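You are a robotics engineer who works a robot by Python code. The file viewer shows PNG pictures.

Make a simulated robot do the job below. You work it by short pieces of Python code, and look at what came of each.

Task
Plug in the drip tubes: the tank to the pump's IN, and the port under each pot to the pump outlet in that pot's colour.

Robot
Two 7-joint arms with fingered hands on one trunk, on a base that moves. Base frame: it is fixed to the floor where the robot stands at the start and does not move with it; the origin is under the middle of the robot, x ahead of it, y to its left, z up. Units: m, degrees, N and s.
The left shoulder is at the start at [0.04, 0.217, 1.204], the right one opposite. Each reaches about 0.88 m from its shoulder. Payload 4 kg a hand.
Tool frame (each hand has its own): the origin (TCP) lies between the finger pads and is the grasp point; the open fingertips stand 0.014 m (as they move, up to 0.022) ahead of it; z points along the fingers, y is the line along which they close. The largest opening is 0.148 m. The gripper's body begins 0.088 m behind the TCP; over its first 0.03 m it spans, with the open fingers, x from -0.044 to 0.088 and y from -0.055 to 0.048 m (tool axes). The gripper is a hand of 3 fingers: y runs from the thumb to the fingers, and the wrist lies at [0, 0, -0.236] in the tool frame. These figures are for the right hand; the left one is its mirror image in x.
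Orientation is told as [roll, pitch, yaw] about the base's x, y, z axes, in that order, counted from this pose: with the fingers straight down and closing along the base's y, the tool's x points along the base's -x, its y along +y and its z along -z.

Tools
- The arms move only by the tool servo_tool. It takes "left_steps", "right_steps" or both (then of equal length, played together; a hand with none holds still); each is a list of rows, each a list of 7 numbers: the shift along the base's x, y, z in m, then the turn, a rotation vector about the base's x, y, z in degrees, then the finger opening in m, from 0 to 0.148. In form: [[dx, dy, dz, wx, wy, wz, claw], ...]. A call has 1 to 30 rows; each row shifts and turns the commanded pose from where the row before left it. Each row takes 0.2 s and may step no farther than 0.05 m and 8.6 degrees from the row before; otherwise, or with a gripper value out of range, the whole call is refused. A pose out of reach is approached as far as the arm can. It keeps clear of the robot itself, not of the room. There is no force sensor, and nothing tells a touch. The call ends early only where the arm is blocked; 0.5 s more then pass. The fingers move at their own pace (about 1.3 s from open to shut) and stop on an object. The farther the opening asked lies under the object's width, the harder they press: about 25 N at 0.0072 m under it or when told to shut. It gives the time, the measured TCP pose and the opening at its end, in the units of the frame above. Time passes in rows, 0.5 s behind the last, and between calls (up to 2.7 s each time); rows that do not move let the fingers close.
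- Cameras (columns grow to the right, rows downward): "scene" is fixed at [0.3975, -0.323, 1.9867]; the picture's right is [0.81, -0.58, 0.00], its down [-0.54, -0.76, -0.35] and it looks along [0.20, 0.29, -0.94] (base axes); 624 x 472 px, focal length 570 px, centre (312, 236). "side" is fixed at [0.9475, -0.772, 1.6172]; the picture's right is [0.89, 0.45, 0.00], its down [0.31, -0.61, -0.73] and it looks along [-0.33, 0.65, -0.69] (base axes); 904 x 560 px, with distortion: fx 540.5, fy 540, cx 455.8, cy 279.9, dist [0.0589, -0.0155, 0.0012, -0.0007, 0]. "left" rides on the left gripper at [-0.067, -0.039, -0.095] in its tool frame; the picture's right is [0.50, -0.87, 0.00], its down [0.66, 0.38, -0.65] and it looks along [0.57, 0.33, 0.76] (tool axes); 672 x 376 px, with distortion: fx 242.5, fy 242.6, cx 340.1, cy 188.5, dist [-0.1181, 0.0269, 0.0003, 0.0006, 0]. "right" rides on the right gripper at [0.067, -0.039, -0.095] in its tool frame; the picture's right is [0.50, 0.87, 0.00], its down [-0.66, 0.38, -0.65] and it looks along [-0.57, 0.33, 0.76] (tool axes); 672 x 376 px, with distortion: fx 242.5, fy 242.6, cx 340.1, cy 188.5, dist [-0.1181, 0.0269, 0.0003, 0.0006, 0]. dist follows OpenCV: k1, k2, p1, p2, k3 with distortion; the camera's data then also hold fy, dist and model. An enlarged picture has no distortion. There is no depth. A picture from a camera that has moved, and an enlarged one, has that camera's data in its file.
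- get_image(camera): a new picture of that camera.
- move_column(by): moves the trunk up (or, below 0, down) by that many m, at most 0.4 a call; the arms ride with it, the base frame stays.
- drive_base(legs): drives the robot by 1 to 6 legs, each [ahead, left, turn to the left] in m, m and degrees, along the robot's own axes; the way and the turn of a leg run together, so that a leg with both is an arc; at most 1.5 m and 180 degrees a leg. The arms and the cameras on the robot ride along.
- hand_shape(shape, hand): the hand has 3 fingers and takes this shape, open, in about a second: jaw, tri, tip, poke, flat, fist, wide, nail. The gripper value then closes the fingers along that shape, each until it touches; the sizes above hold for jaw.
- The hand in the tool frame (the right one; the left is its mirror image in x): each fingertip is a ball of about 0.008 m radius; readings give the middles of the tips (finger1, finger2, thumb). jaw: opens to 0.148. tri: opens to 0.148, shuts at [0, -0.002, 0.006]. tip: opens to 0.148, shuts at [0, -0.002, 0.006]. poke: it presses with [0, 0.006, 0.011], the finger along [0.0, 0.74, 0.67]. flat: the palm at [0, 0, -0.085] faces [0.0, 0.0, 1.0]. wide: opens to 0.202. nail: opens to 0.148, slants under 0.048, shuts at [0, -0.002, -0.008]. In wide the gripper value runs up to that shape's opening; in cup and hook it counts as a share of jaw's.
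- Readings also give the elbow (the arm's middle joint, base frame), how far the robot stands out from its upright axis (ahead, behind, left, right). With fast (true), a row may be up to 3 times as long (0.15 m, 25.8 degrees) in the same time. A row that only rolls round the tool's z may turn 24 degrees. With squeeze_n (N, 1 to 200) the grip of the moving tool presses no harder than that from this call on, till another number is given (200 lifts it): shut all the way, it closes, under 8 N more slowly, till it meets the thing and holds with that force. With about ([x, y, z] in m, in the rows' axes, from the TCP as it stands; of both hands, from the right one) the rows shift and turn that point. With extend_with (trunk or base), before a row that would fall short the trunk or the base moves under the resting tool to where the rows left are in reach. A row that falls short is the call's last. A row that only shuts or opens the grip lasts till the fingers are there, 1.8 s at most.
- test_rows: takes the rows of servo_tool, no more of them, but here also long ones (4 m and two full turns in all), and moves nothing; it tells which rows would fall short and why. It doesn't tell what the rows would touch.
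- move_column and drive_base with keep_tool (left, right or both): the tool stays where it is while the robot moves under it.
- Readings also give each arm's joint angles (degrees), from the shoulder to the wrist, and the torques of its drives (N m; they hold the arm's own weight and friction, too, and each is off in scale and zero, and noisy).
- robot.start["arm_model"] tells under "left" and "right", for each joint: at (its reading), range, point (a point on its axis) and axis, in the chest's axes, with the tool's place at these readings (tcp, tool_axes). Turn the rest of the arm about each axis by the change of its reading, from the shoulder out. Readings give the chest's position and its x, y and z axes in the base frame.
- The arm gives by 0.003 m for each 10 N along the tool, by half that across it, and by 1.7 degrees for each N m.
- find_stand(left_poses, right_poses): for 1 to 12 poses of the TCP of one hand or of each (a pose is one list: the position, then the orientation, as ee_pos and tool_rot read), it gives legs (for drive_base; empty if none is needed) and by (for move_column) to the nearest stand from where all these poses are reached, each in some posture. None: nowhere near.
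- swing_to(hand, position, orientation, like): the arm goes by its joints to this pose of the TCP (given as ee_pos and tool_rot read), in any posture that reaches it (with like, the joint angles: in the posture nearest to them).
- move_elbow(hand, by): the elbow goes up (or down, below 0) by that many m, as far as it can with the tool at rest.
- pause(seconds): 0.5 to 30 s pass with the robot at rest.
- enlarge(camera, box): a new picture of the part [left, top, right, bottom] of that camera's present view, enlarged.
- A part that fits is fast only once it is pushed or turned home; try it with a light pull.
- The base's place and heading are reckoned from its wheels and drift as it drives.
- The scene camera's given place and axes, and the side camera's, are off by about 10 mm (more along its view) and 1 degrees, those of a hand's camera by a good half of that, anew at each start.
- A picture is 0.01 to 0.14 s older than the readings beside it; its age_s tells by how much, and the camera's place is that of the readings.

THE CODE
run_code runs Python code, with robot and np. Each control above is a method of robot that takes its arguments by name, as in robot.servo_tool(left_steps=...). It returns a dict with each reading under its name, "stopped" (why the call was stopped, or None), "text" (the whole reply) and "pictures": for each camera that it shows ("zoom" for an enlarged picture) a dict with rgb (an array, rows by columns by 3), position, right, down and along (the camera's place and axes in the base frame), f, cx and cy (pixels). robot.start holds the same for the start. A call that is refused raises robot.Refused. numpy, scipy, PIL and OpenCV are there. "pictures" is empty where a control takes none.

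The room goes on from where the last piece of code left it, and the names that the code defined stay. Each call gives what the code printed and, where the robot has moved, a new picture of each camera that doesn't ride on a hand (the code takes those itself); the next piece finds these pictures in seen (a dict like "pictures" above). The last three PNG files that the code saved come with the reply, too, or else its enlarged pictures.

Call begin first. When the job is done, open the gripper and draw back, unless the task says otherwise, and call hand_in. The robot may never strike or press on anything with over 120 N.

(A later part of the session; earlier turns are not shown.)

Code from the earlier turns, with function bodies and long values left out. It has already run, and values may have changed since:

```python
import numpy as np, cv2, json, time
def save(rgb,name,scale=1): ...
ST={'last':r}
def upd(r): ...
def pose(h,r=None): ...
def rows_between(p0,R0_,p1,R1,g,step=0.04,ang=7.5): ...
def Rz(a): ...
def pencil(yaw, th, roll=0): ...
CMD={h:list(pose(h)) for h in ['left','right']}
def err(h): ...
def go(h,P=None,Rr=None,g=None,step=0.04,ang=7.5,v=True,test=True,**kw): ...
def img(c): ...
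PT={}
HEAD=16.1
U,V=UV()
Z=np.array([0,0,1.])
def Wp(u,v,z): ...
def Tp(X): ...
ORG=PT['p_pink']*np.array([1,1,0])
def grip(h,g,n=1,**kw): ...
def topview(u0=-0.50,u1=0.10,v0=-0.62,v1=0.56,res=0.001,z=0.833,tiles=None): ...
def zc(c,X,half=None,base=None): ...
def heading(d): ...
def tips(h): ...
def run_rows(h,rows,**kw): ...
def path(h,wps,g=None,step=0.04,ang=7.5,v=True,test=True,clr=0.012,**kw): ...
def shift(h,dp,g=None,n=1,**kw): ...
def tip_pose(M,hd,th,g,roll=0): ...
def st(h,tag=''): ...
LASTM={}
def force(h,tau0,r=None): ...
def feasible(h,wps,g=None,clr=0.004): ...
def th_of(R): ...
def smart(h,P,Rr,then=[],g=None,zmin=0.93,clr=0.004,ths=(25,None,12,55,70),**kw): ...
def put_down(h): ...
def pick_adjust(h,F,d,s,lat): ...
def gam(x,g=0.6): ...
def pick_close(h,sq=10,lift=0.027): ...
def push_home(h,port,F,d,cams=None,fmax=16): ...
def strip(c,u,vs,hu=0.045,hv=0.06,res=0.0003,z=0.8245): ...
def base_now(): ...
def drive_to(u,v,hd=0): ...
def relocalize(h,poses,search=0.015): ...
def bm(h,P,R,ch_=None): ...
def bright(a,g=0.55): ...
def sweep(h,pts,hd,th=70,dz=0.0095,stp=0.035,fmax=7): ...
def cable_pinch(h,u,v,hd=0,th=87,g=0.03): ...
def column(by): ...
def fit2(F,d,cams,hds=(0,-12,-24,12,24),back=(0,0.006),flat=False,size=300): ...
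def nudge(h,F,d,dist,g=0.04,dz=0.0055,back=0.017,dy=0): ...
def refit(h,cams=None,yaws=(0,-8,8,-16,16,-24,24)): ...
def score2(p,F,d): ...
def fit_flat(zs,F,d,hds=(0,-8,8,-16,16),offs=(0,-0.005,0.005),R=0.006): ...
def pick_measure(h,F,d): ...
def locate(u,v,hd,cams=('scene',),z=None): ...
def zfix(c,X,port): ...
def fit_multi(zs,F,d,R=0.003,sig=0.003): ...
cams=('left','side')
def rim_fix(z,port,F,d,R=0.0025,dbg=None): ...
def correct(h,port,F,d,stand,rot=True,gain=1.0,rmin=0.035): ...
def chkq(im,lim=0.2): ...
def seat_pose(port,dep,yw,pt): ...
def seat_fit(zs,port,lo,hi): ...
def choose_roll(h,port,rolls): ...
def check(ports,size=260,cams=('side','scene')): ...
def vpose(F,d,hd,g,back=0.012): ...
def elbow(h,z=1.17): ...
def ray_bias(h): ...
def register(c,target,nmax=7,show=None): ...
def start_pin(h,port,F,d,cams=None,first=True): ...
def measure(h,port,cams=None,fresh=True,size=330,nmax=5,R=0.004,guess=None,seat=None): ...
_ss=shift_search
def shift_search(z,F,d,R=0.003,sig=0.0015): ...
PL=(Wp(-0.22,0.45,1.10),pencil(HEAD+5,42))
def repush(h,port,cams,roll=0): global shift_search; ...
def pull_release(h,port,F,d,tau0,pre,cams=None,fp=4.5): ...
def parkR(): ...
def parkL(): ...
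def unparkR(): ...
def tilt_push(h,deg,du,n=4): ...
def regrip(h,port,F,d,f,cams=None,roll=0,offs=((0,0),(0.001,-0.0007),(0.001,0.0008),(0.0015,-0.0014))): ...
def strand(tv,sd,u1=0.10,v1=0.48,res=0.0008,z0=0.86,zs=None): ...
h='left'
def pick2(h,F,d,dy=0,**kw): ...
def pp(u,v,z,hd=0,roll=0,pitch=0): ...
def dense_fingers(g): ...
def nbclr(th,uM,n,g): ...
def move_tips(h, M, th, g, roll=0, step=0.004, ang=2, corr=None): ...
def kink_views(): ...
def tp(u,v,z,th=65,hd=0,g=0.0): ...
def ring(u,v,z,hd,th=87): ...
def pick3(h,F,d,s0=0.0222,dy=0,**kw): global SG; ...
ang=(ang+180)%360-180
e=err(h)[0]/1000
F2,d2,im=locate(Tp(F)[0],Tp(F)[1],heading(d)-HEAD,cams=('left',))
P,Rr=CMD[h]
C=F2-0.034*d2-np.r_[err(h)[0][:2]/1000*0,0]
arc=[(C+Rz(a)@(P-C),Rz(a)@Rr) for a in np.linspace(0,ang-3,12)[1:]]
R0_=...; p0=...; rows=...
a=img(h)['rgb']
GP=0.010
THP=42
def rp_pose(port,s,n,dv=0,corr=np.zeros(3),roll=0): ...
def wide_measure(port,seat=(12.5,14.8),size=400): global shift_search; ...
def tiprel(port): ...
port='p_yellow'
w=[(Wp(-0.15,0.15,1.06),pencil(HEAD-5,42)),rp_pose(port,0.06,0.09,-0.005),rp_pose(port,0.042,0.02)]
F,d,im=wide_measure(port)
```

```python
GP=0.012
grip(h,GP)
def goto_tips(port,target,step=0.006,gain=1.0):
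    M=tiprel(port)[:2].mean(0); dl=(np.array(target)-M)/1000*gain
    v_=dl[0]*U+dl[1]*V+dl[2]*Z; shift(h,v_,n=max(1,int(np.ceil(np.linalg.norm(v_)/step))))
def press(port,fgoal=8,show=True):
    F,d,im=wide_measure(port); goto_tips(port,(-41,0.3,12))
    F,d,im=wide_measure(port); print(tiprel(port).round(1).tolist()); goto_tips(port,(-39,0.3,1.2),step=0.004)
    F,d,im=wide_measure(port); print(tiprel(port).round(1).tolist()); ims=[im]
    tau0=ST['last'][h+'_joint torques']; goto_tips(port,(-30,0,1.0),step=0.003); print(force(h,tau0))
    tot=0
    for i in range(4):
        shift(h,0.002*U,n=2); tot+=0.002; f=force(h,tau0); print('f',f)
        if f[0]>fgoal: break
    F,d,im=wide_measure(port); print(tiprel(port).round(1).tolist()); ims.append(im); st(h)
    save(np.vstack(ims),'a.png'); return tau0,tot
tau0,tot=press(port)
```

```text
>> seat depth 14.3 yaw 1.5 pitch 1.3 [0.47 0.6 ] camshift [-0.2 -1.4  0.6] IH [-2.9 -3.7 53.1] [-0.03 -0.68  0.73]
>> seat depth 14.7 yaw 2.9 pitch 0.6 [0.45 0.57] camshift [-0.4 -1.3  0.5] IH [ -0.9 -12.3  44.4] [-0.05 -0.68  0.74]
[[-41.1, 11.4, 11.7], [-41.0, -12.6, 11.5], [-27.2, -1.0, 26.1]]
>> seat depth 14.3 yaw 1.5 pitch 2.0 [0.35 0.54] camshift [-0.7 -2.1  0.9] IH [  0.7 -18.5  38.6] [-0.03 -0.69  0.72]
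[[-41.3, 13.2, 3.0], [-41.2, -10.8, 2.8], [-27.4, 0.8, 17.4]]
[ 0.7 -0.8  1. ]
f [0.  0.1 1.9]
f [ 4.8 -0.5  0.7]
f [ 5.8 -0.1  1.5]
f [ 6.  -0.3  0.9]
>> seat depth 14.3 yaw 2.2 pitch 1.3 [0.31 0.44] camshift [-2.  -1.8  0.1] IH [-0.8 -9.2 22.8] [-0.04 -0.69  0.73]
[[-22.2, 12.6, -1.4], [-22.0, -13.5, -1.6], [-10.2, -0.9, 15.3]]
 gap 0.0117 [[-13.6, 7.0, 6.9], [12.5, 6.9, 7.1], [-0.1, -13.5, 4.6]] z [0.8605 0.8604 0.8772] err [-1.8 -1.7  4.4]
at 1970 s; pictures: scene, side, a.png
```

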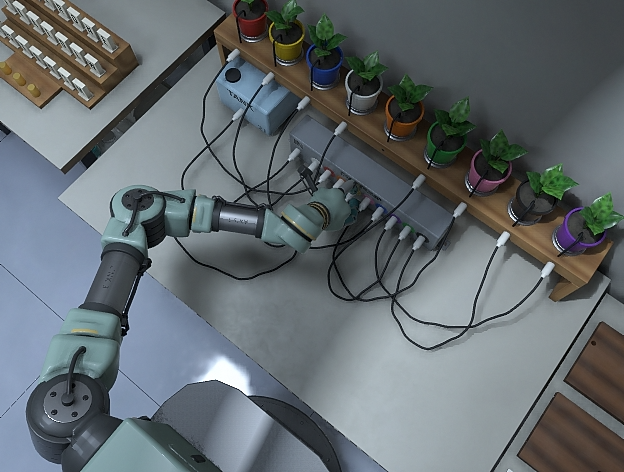

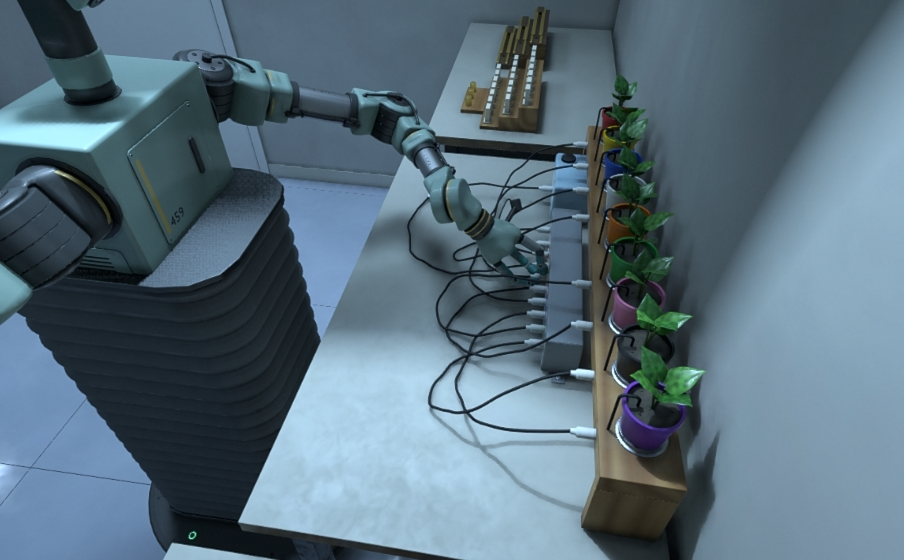

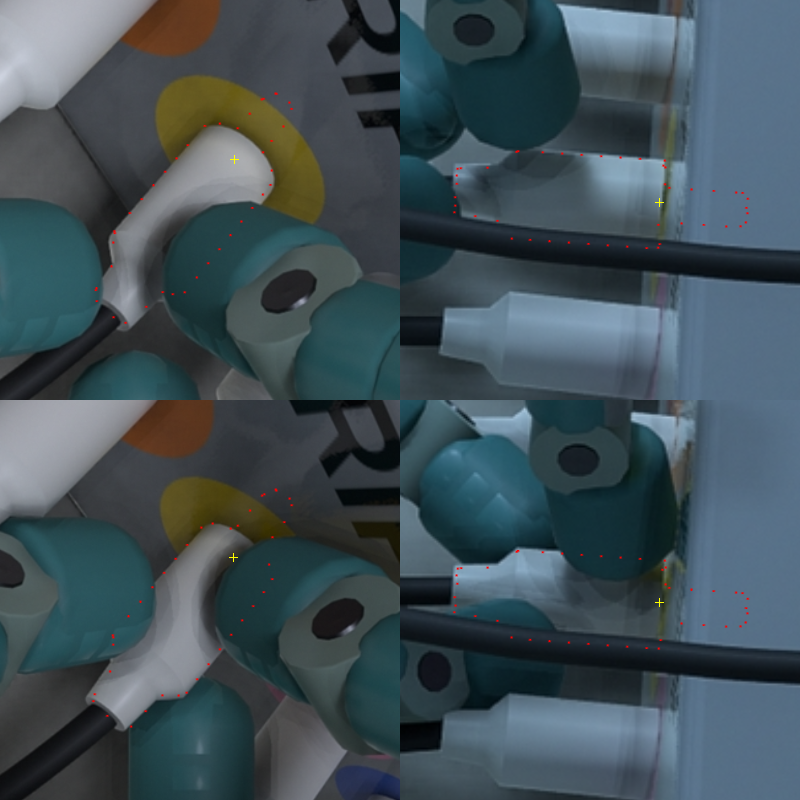

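```python
shift(h,-0.002*U); grip(h,0.019)
shift(h,-0.004*U+0.007*Z,n=3); shift(h,-0.004*U+0.016*Z,n=3); shift(h,-0.015*U+0.06*Z,n=3)
path(h,[(Wp(-0.16,0.25,1.09),pencil(HEAD-5,42))],g=0.019,clr=0.005)
im=check(['p_yellow','p_orange','p_pink']); save(im,'c.png')
```

```text
left at [-0.1599  0.2451  1.0945] err [ 1.5 -4.7  4.5] [ 0.2 -0.3  0.2] q [  83   81  -72  122   85  -72 -119]
p_yellow [14.2  0.7  0. ] fit [13.86 -0.04  0.19] [0.54 0.42]
p_orange [14.4  0.8  0. ] fit [14.32 -0.05 -0.08] [0.52 0.42]
p_pink [14.5  2.2  0.5] fit [14.26  0.03  0.15] [0.61 0.48]
at 1977 s; pictures: scene, side, c.png
```

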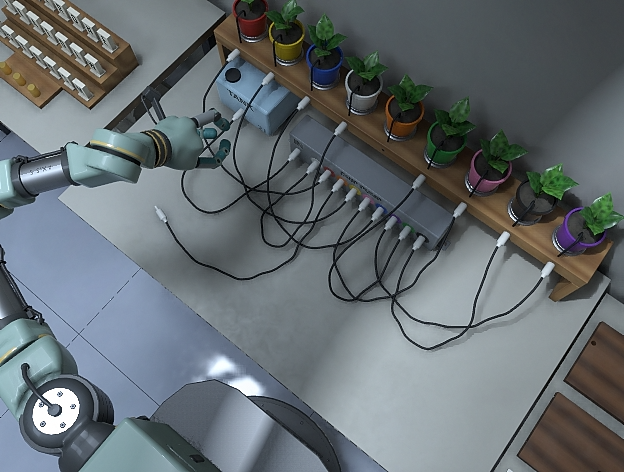

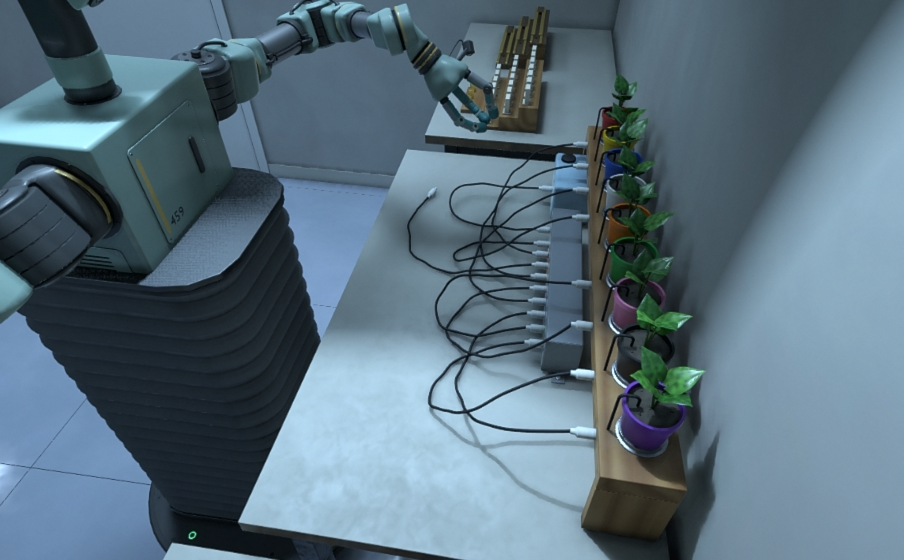

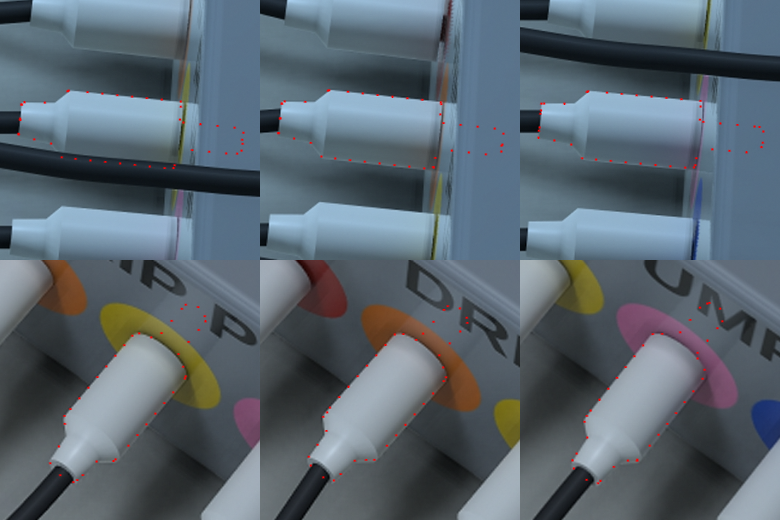

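```python
def press2(port,fgoal=11.5):
    F,d,im=wide_measure(port); goto_tips(port,(-37,0,10))
    F,d,im=wide_measure(port); goto_tips(port,(-34,0,-0.3),step=0.004)
    F,d,im=wide_measure(port); r=tiprel(port); print(r.round(1).tolist())
    if np.abs(r[:2].mean(0)-(-34,0,-0.3))[1:].max()>0.9:
        goto_tips(port,(-34,0,-0.3),gain=0.9); F,d,im=wide_measure(port); print(tiprel(port).round(1).tolist())
    ims=[im]; tau0=ST['last'][h+'_joint torques']
    shift(h,0.001*U-0.0005*Z,g=0.009,squeeze_n=10); upd(robot.pause(seconds=0.5)); st(h)
    tot=0
    for stp in (0.004,0.003,0.002,0.0015,0.0015,0.0015):
        shift(h,stp*U,n=2); tot+=stp; f=force(h,tau0); t=np.array(ST['last'][h+'_fingertips']); print('f',f,'sep %.1f'%((t[1,0]-t[0,0])*1000),'u %.1f'%(Tp(tips(h)[:2].mean(0))[0]*1000))
        if f[0]>fgoal or Tp(tips(h)[:2].mean(0))[0]>-0.0245: break
    F,d,im=wide_measure(port); print(tiprel(port).round(1).tolist()); ims.append(im); st(h)
    save(np.vstack(ims),'a.png'); return tau0,f
def leave(f,dv=0):
    shift(h,-min(0.006,0.00045*f[0])*U,n=3); grip(h,0.016)
    shift(h,-0.002*U+0.008*Z,n=3); shift(h,-0.003*U+0.016*Z,n=3); shift(h,-0.006*U+dv*V+0.01*Z,n=max(2,int(abs(dv)/0.008))); shift(h,-0.015*U+0.06*Z,n=3)
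GP=0.014; THP=41
path(h,[rp_pose(port,0.06,0.09,-0.005)],g=GP,clr=0.005); path(h,[rp_pose(port,0.040,0.02)],g=GP,step=0.015,clr=0.004)
tau0,f=press2(port)
```

```text
left at [-0.06    0.0274  0.9649] err [ 0.5 -3.7  4.2] [ 0.2 -0.2 -0. ] q [ 72  41 -82 112  56 -90 -78]
left at [-0.0392  0.0347  0.8948] err [ 0.7 -1.2  4.1] [ 0.2 -0.2 -0.1] q [ 66  39 -84 102  44 -78 -83]
>> seat depth 14.0 yaw 0.7 pitch 2.0 [0.44 0.5 ] camshift [-0.9 -0.9 -0.1] IH [-2.2 -1.3 52.2] [-0.02 -0.68  0.73]
>> seat depth 14.0 yaw 0.0 pitch 2.0 [0.5  0.46] camshift [-1.7 -1.2 -0.3] IH [-0.1 -8.4 40.2] [-0.   -0.68  0.73]
>> seat depth 14.3 yaw 0.0 pitch 2.0 [0.35 0.43] camshift [-1.6 -1.6 -0.1] IH [ -0.7 -13.6  33. ] [-0.01 -0.68  0.74]
[[-33.9, 12.9, 0.9], [-34.3, -13.9, 1.0], [-18.8, -1.0, 18.2]]
>> seat depth 14.5 yaw 0.8 pitch 2.7 [0.4  0.42] camshift [-0.7 -0.7 -0. ] IH [ -0.5 -14.5  31.6] [-0.02 -0.69  0.73]
[[-33.3, 13.0, -0.7], [-33.7, -13.8, -0.5], [-18.2, -0.8, 16.6]]
 gap 0.009 [[-11.4, 7.4, 5.6], [12.6, 7.1, 6.6], [0.4, -13.7, 6.1]] z [0.8617 0.8612 0.8773] err [1.  1.1 4.8]
f [ 1.4 -0.5  2. ] sep 22.4 u -29.8
f [ 5.3 -0.7  2.1] sep 22.3 u -27.9
f [ 9.4 -1.1  1.6] sep 21.5 u -27.4
f [14.1 -2.   1.3] sep 21.5 u -26.7
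>> seat depth 14.8 yaw 0.8 pitch 2.0 [0.32 0.39] camshift [-0.9 -1.   0.1] IH [ -0.3 -12.3  26.8] [-0.02 -0.68  0.73]
[[-27.9, 10.3, -1.7], [-27.5, -11.2, -1.2], [-13.8, -0.7, 14.5]]
 gap 0.0098 [[-10.5, 7.8, 6.1], [11.0, 7.1, 6.1], [0.4, -13.7, 6.1]] z [0.8589 0.8594 0.8751] err [-4.3 -2.5  2.7]
at 1988 s; pictures: scene, side, a.png
```

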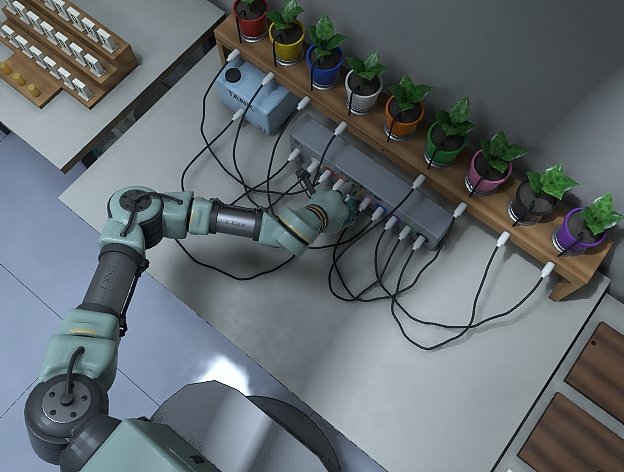

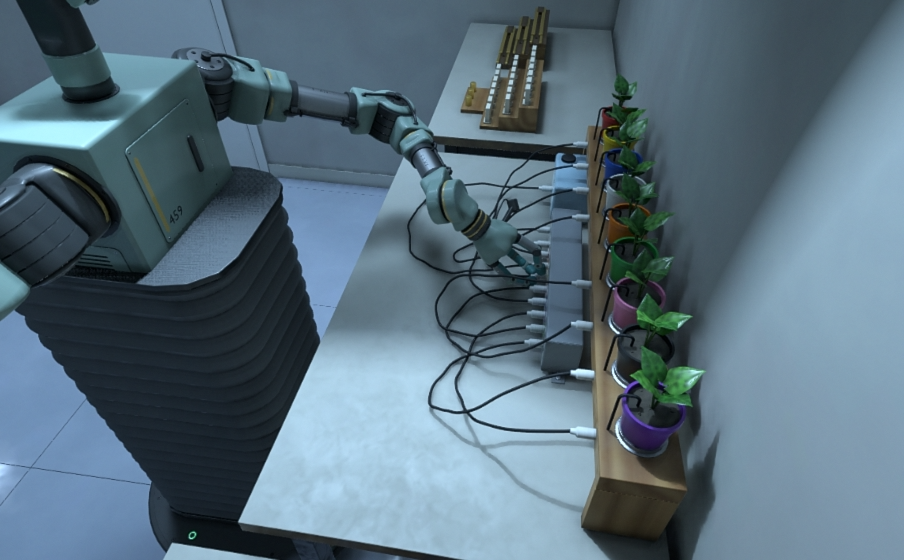

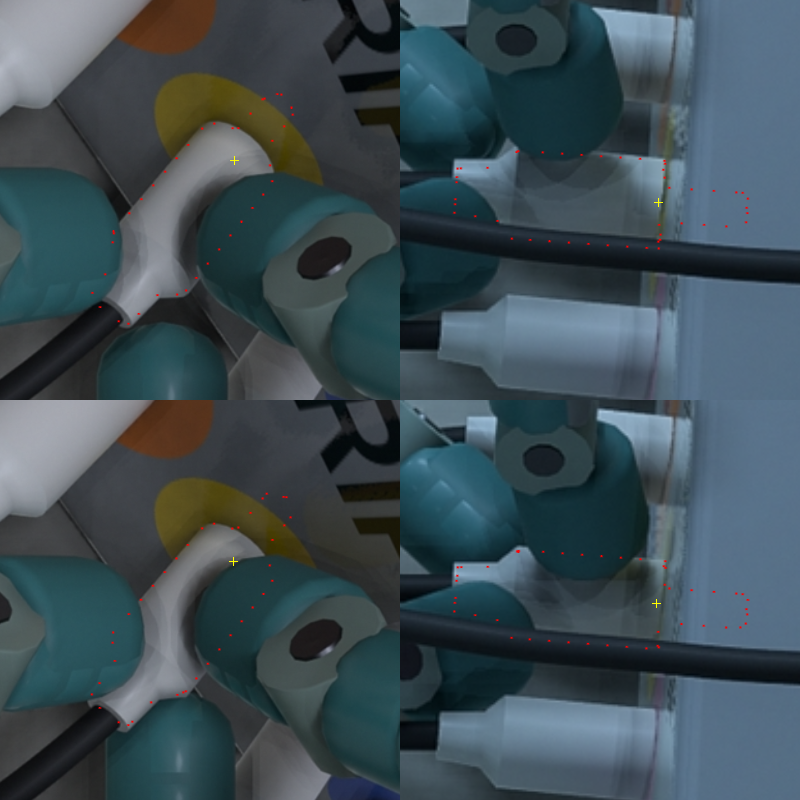

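```python
shift(h,0.0009*Z+0.0004*V,n=1); f=force(h,tau0); print(f)
leave(f)
path(h,[(Wp(-0.16,0.25,1.09),pencil(HEAD-5,42))],g=0.016,clr=0.005)
im=check(['p_yellow','p_orange','p_pink','p_red','p_blue']); save(im,'c.png')
tv=topview(-0.30,0.10,-0.25,0.28,res=0.0006,z=0.86); save(tv,'a.png')
zside=zc('side',Wp(-0.08,-0.02,0.88),110); save(zside['rgb'],'b.png')
```

```text
[10.4 -0.2  4.4]
left at [-0.1594  0.2471  1.0952] err [ 1.4 -2.6  5.2] [ 0.  -0.2  0.4] q [  83   81  -72  122   85  -72 -119]
p_yellow [14.5  0.   0. ] fit [14.37 -0.1   0.25] [0.64 0.38]
p_orange [14.2  1.5  0. ] fit [14.34  0.04 -0.24] [0.57 0.44]
p_pink [14.5  0.7  2. ] fit [14.25  0.06  0.16] [0.65 0.5 ]
p_red [13.6 -0.8  0. ] fit [13.73 -0.23 -0.02] [0.55 0.39]
p_blue [14.   1.5  2. ] fit [13.82  0.13  0.15] [0.6  0.42]
at 1998 s; pictures: scene, side, c.png, a.png, b.png
```

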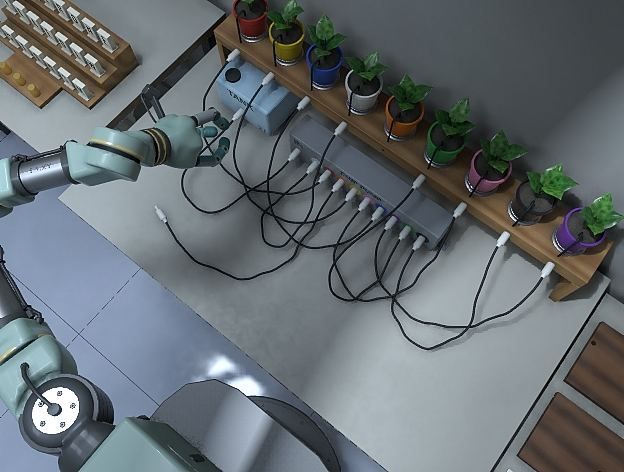

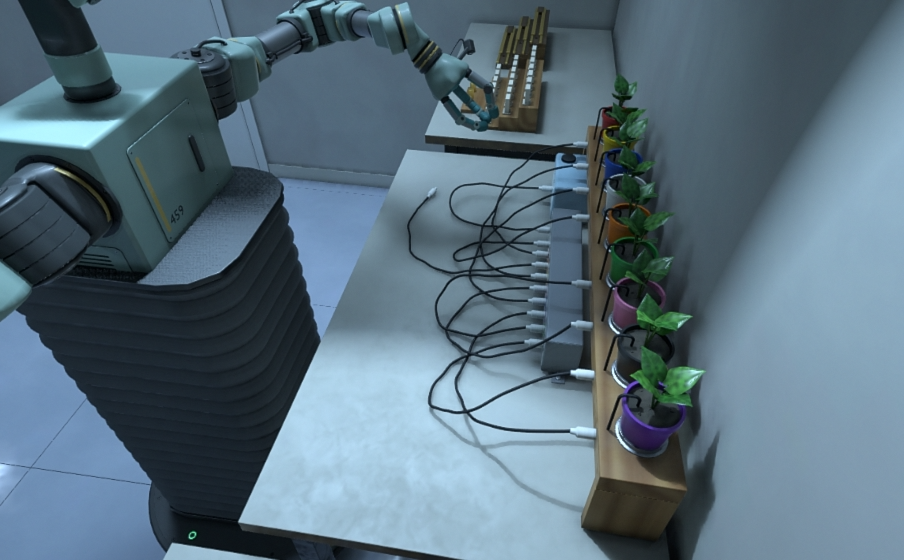

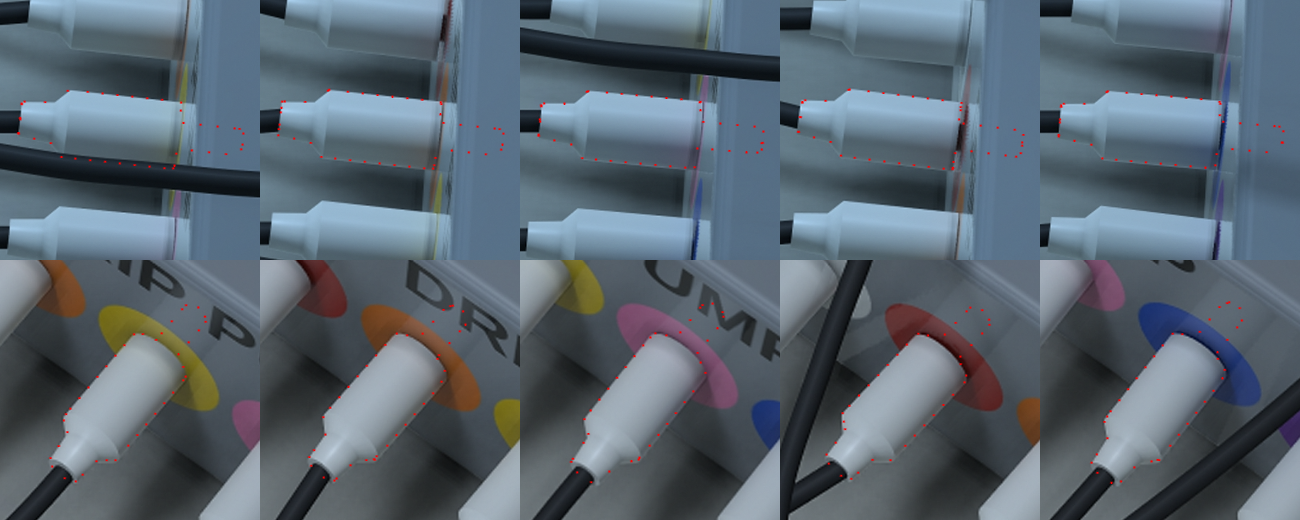

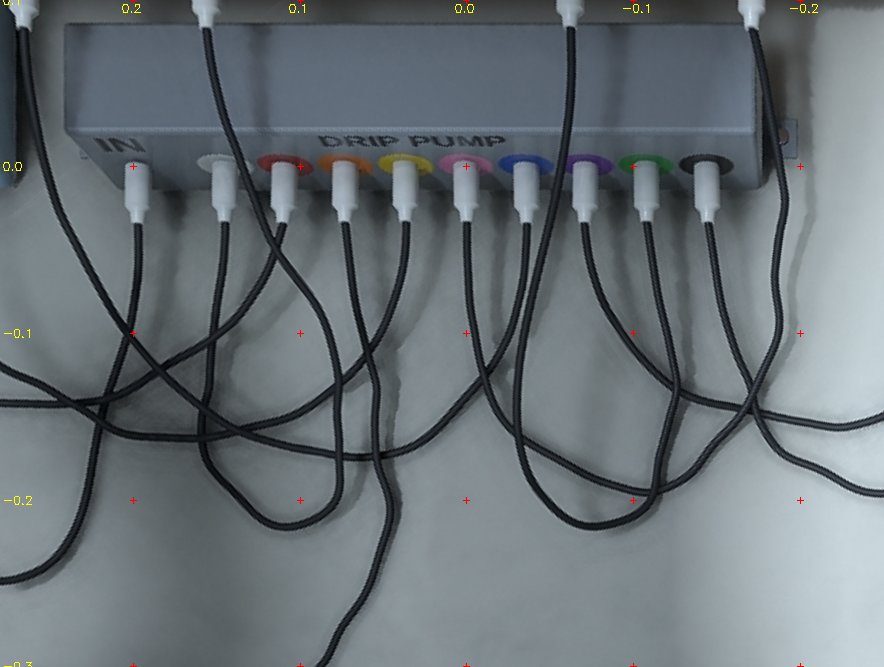

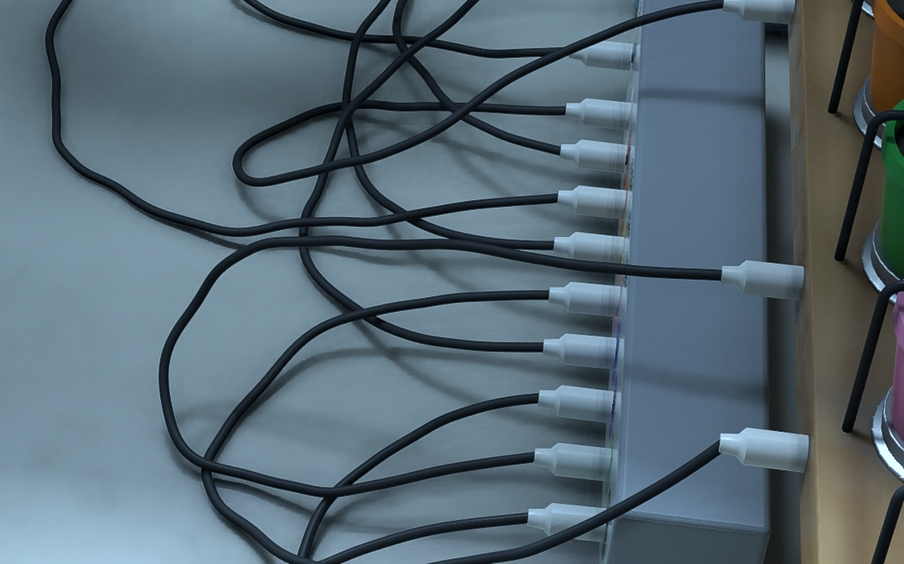

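```python
port='p_red'; GP=0.014
path(h,[rp_pose(port,0.06,0.09,-0.073)],g=GP,clr=0.005); path(h,[rp_pose(port,0.042,0.018,-0.07)],g=GP,step=0.015,clr=0.004)
path(h,[rp_pose(port,0.042,0.018,0.002)],g=GP,step=0.006,clr=0.004); st(h)
F,d,im=wide_measure(port); save(im,'a.png'); print(tiprel(port).round(1))
save(zc('side',Wp(-0.07,0.10,0.88),80)['rgb'],'b.png'); save(img(h)['rgb'],'c.png')
```

```text
left at [-0.0583  0.0366  0.9658] err [0.8 1.7 5.1] [ 0.4 -0.2 -0. ] q [ 75  42 -84 112  57 -89 -79]
left at [-0.0414  0.0369  0.892 ] err [ 0.6 -1.1  3.3] [ 0.2 -0.3 -0.1] q [ 68  39 -85 103  45 -79 -81]
left at [-0.0402  0.1083  0.8916] err [ 1.9 -1.4  2.9] [ 0.2 -0.3 -0.1] q [ 68  48 -86 103  44 -68 -89]
 gap 0.0135 [[-13.2, 6.7, 6.2], [13.2, 8.3, 6.3], [-0.2, -14.8, 6.3]] z [0.8825 0.8812 0.8987] err [ 1.9 -1.4  2.9]
>> seat depth 13.7 yaw -1.5 pitch 0.0 [0.47 0.55] camshift [-0.6 -1.4  0.4] IH [-2.  -3.9 50.4] [ 0.02 -0.65  0.76]
[[-40.6  11.5  20.8]
 [-41.6 -14.9  19.5]
 [-26.5  -1.6  37. ]]
at 2005 s; pictures: scene, side, a.png, b.png, c.png
```

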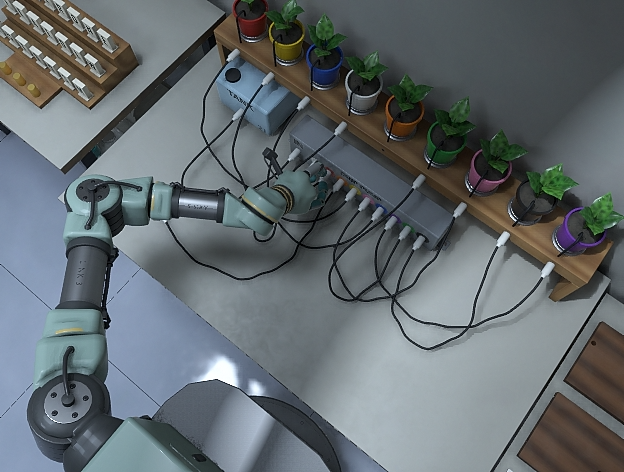

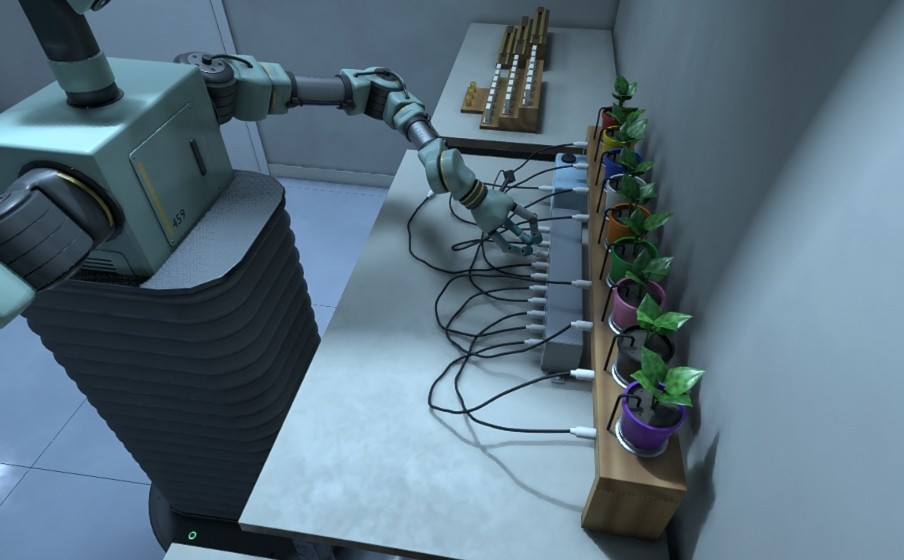

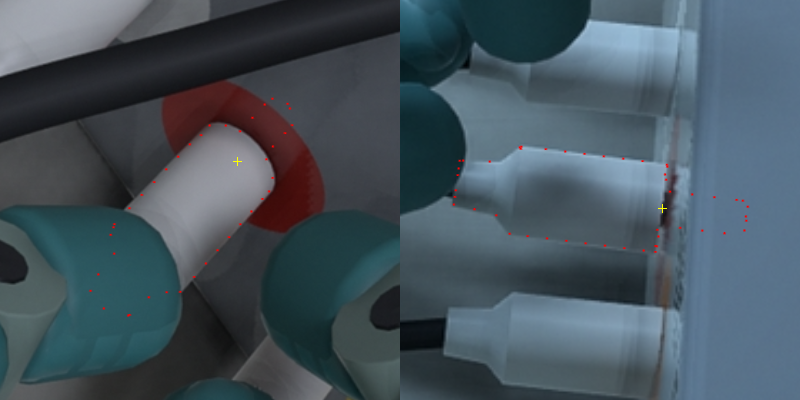

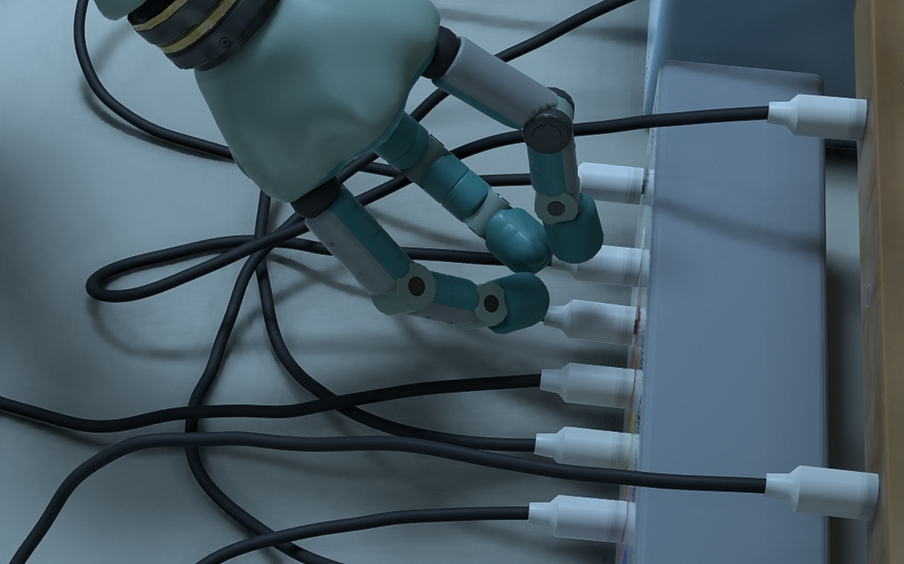

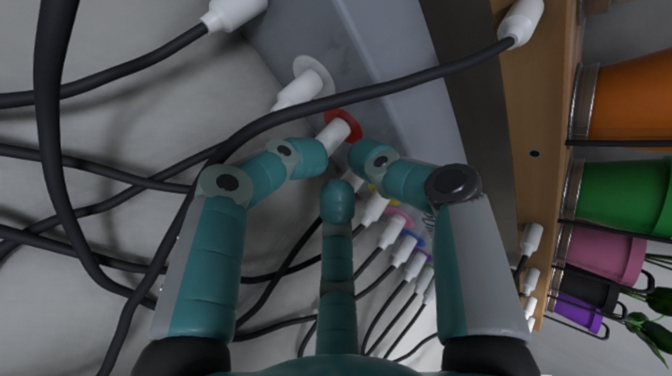

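```python
tau0,f=press2(port)
```

```text
>> seat depth 13.7 yaw -1.5 pitch 0.0 [0.48 0.55] camshift [-0.7 -1.5  0.4] IH [-2.  -4.  50.4] [ 0.02 -0.65  0.76]
>> seat depth 13.7 yaw -0.8 pitch 0.0 [0.45 0.46] camshift [-1.3 -1.7  0.2] IH [ 0.9 -7.  41. ] [ 0.01 -0.65  0.76]
>> seat depth 13.5 yaw -0.7 pitch 0.0 [0.45 0.48] camshift [-0.7 -1.5  0.5] IH [  0.1 -15.4  31.6] [ 0.01 -0.65  0.76]
[[-34.9, 13.1, -1.3], [-35.1, -13.0, -1.5], [-20.0, 0.4, 16.0]]
>> seat depth 14.2 yaw -0.7 pitch 2.0 [0.42 0.44] camshift [-2.  -0.6 -1. ] IH [ -0.1 -14.7  32. ] [ 0.01 -0.68  0.74]
[[-34.0, 13.0, 1.4], [-34.3, -13.2, -1.0], [-19.1, 0.2, 16.5]]
 gap 0.0088 [[-10.7, 7.9, 6.4], [12.0, 7.5, 6.8], [0.4, -12.0, 5.9]] z [0.8616 0.8615 0.8769] err [ 1.9 -2.   4.6]
f [ 4.7 -1.2  0.5] sep 23.4 u -29.5
f [ 6.  -0.4  0.7] sep 22.6 u -27.5
f [10.  -0.   0.4] sep 22.6 u -27.5
f [15.7 -0.8 -1.4] sep 22.4 u -27.6
>> seat depth 14.8 yaw -1.5 pitch 4.2 [0.31 0.37] camshift [-0.7  0.3 -0.6] IH [  0.9 -11.6  28.2] [ 0.02 -0.71  0.7 ]
[[-27.4, 12.5, -0.9], [-27.5, -9.9, -1.2], [-15.3, 1.7, 15.8]]
 gap 0.0079 [[-11.3, 7.2, 7.1], [11.1, 7.5, 7.2], [-0.6, -13.3, 5.3]] z [0.8599 0.8596 0.8765] err [-4.7 -2.8  2.9]
at 2012 s; pictures: scene, side, a.png
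```

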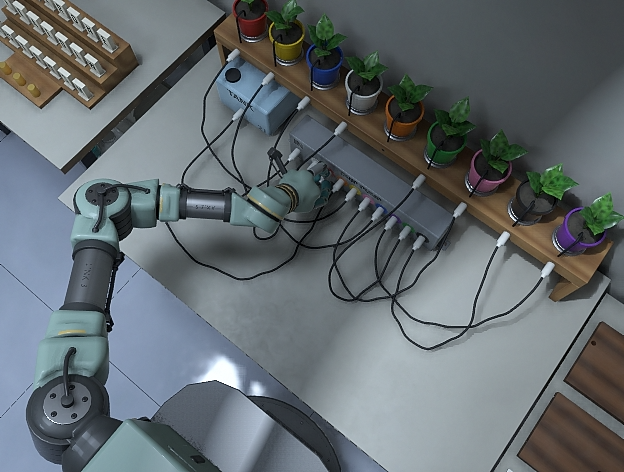

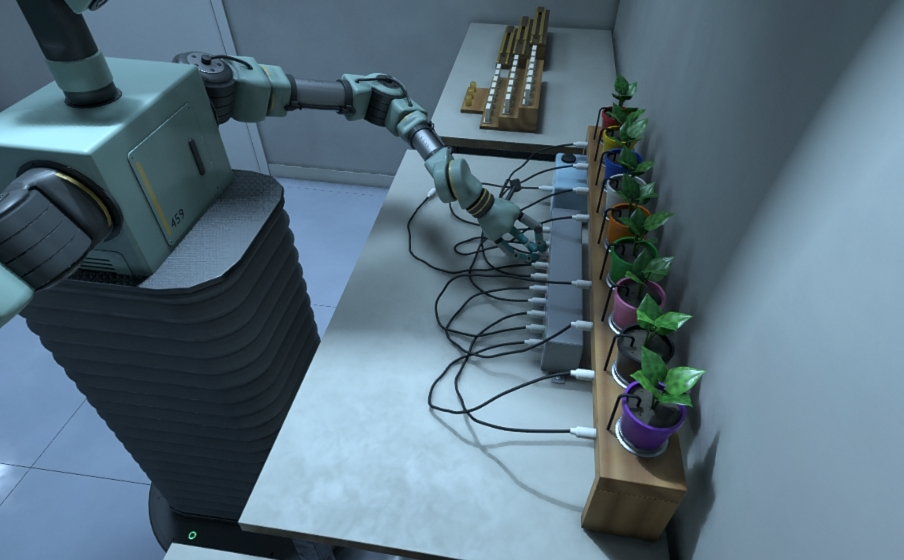

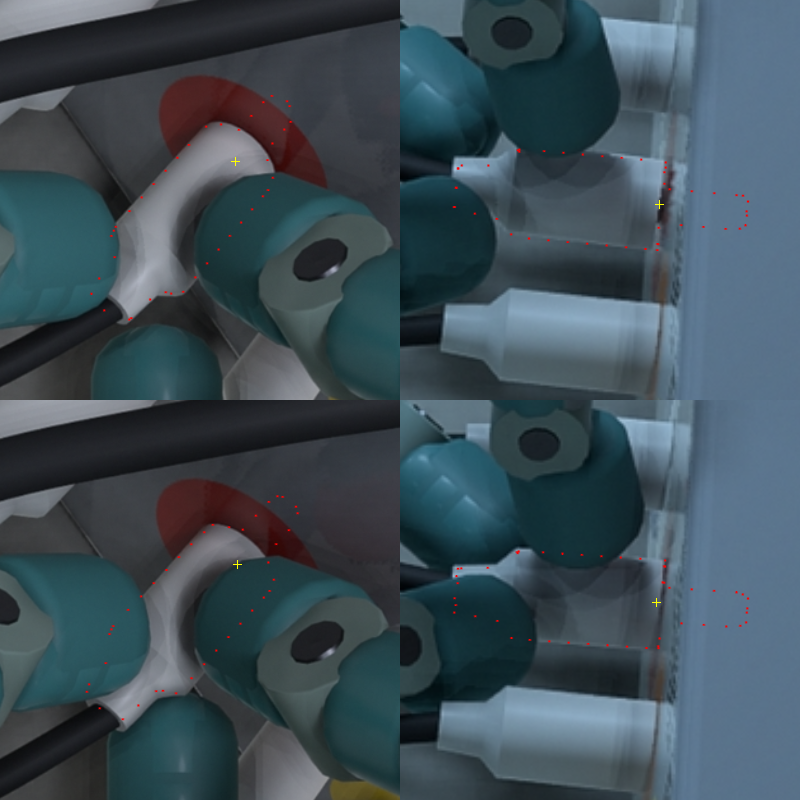

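```python
shift(h,0.0012*Z+0.0007*U,n=1); f=force(h,tau0); print(f)
leave(f,dv=-0.07)
path(h,[(Wp(-0.16,0.25,1.09),pencil(HEAD-5,42))],g=0.016,clr=0.005)
im=check(['p_red','p_white','p_orange','p_yellow','s_white','p_IN']); save(im,'c.png')
```

```text
[16.2 -0.9  0.9]
left at [-0.1613  0.2493  1.0911] err [-1.  -1.   1.1] [ 0.3 -0.3  0.3] q [  85   81  -74  122   85  -72 -119]
p_red [14.5  0.7  0. ] fit [14.41 -0.09 -0.02] [0.57 0.42]
p_white [14.6 -0.8  2. ] fit [14.3   0.18 -0.39] [0.45 0.48]
p_orange [14.2  1.5  0. ] fit [14.33  0.03 -0.16] [0.54 0.45]
p_yellow [14.5  0.   0. ] fit [14.37 -0.1   0.27] [0.65 0.38]
s_white [13.8  1.5  0. ] fit [13.95  0.27  0.31] [0.59 0.4 ]
p_IN [13.4  1.5  0. ] fit [13.44  0.18 -0.39] [0.53 0.45]
at 2023 s; pictures: scene, side, c.png
```

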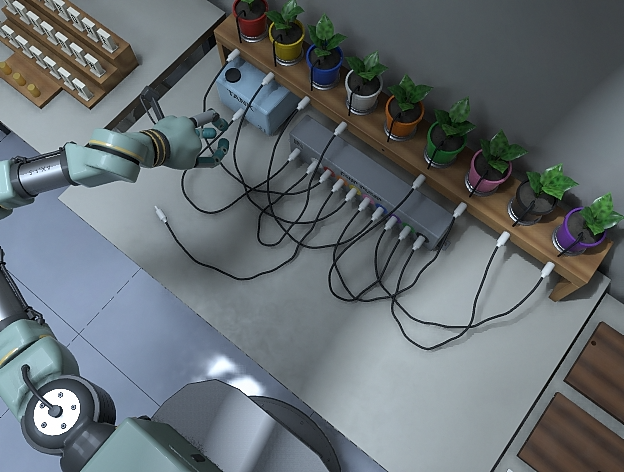

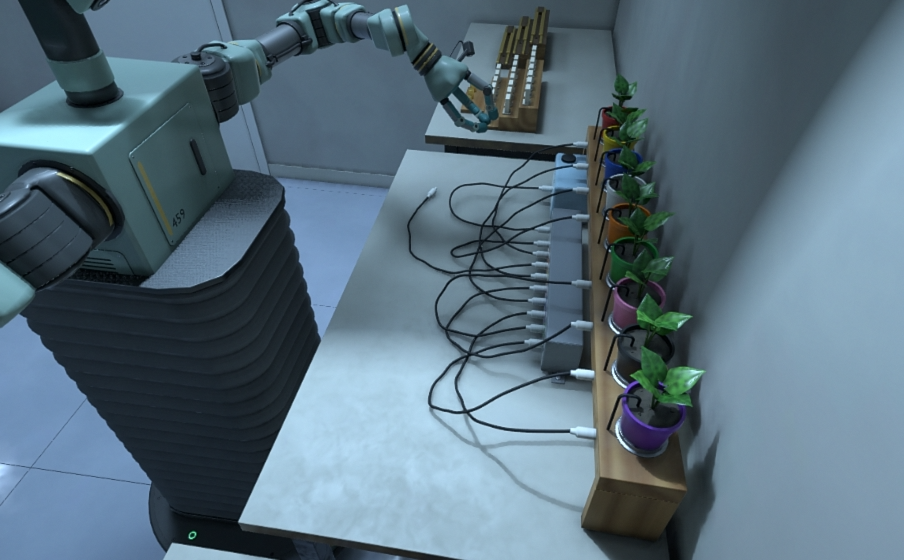

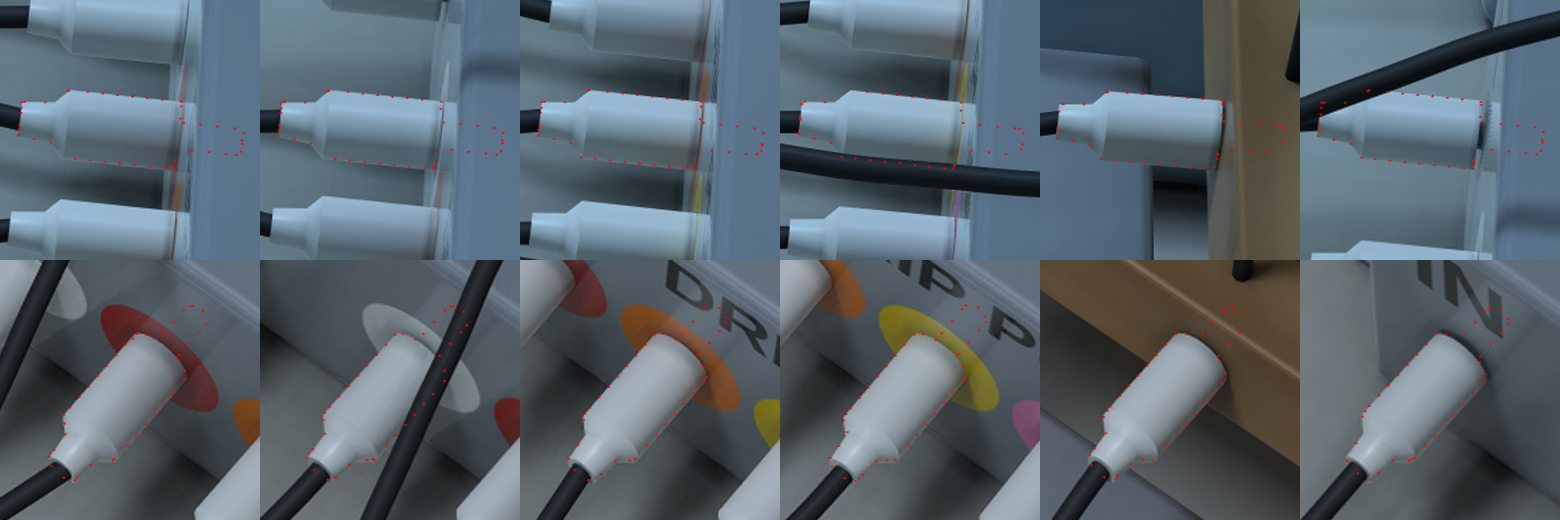

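```python
path(h,[PL],g=0.016,clr=0.005)
im=check(['tank','p_IN','s_red','s_yellow','s_blue','s_white']); im2=check(['s_green','s_pink','s_black','s_purple','p_purple','p_black']); save(np.vstack([im,im2]),'c.png')
tv=topview(-0.30,0.10,0.05,0.52,res=0.0006,z=0.86); save(tv,'a.png')
zside=zc('side',Wp(-0.06,0.26,0.89),80); save(zside['rgb'],'b.png')
```

```text
left at [-0.2187  0.4504  1.103 ] err [1.1 0.7 3. ] [ 0.1 -0.1  0.3] q [  82   98  -72  103  100  -61 -151]
tank [14.2  0.   0. ] fit [14.08  0.33 -0.29] [0.52 0.45]
p_IN [13.4  1.5  0. ] fit [13.48  0.14 -0.38] [0.48 0.46]
s_red [13.8 -0.7  0. ] fit [14.04  0.21  0.11] [0.49 0.43]
s_yellow [13.8  1.5  0. ] fit [14.01  0.45 -0.04] [0.6 0.4]
s_blue [14.  -0.7  0. ] fit [14.13  0.16  0.18] [0.44 0.36]
s_white [13.8  1.5  0. ] fit [13.95  0.25  0.33] [0.61 0.41]
s_green [14.  0.  0.] fit [14.16  0.16  0.18] [0.47 0.41]
s_pink [14.  -2.2  1.5] fit [14.06  0.04  0.38] [0.47 0.53]
s_black [13.8  0.   0.8] fit [14.07 -0.02  0.41] [0.6  0.67]
s_purple [13.6  0.   0.7] fit [13.7   0.03  0.25] [0.51 0.6 ]
p_purple [13.8  0.   0. ] fit [13.76  0.11 -0.4 ] [0.51 0.44]
p_black [14.   0.7  2. ] fit [13.78  0.19  0.06] [0.46 0.41]
at 2026 s; pictures: scene, side, c.png, a.png, b.png
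```

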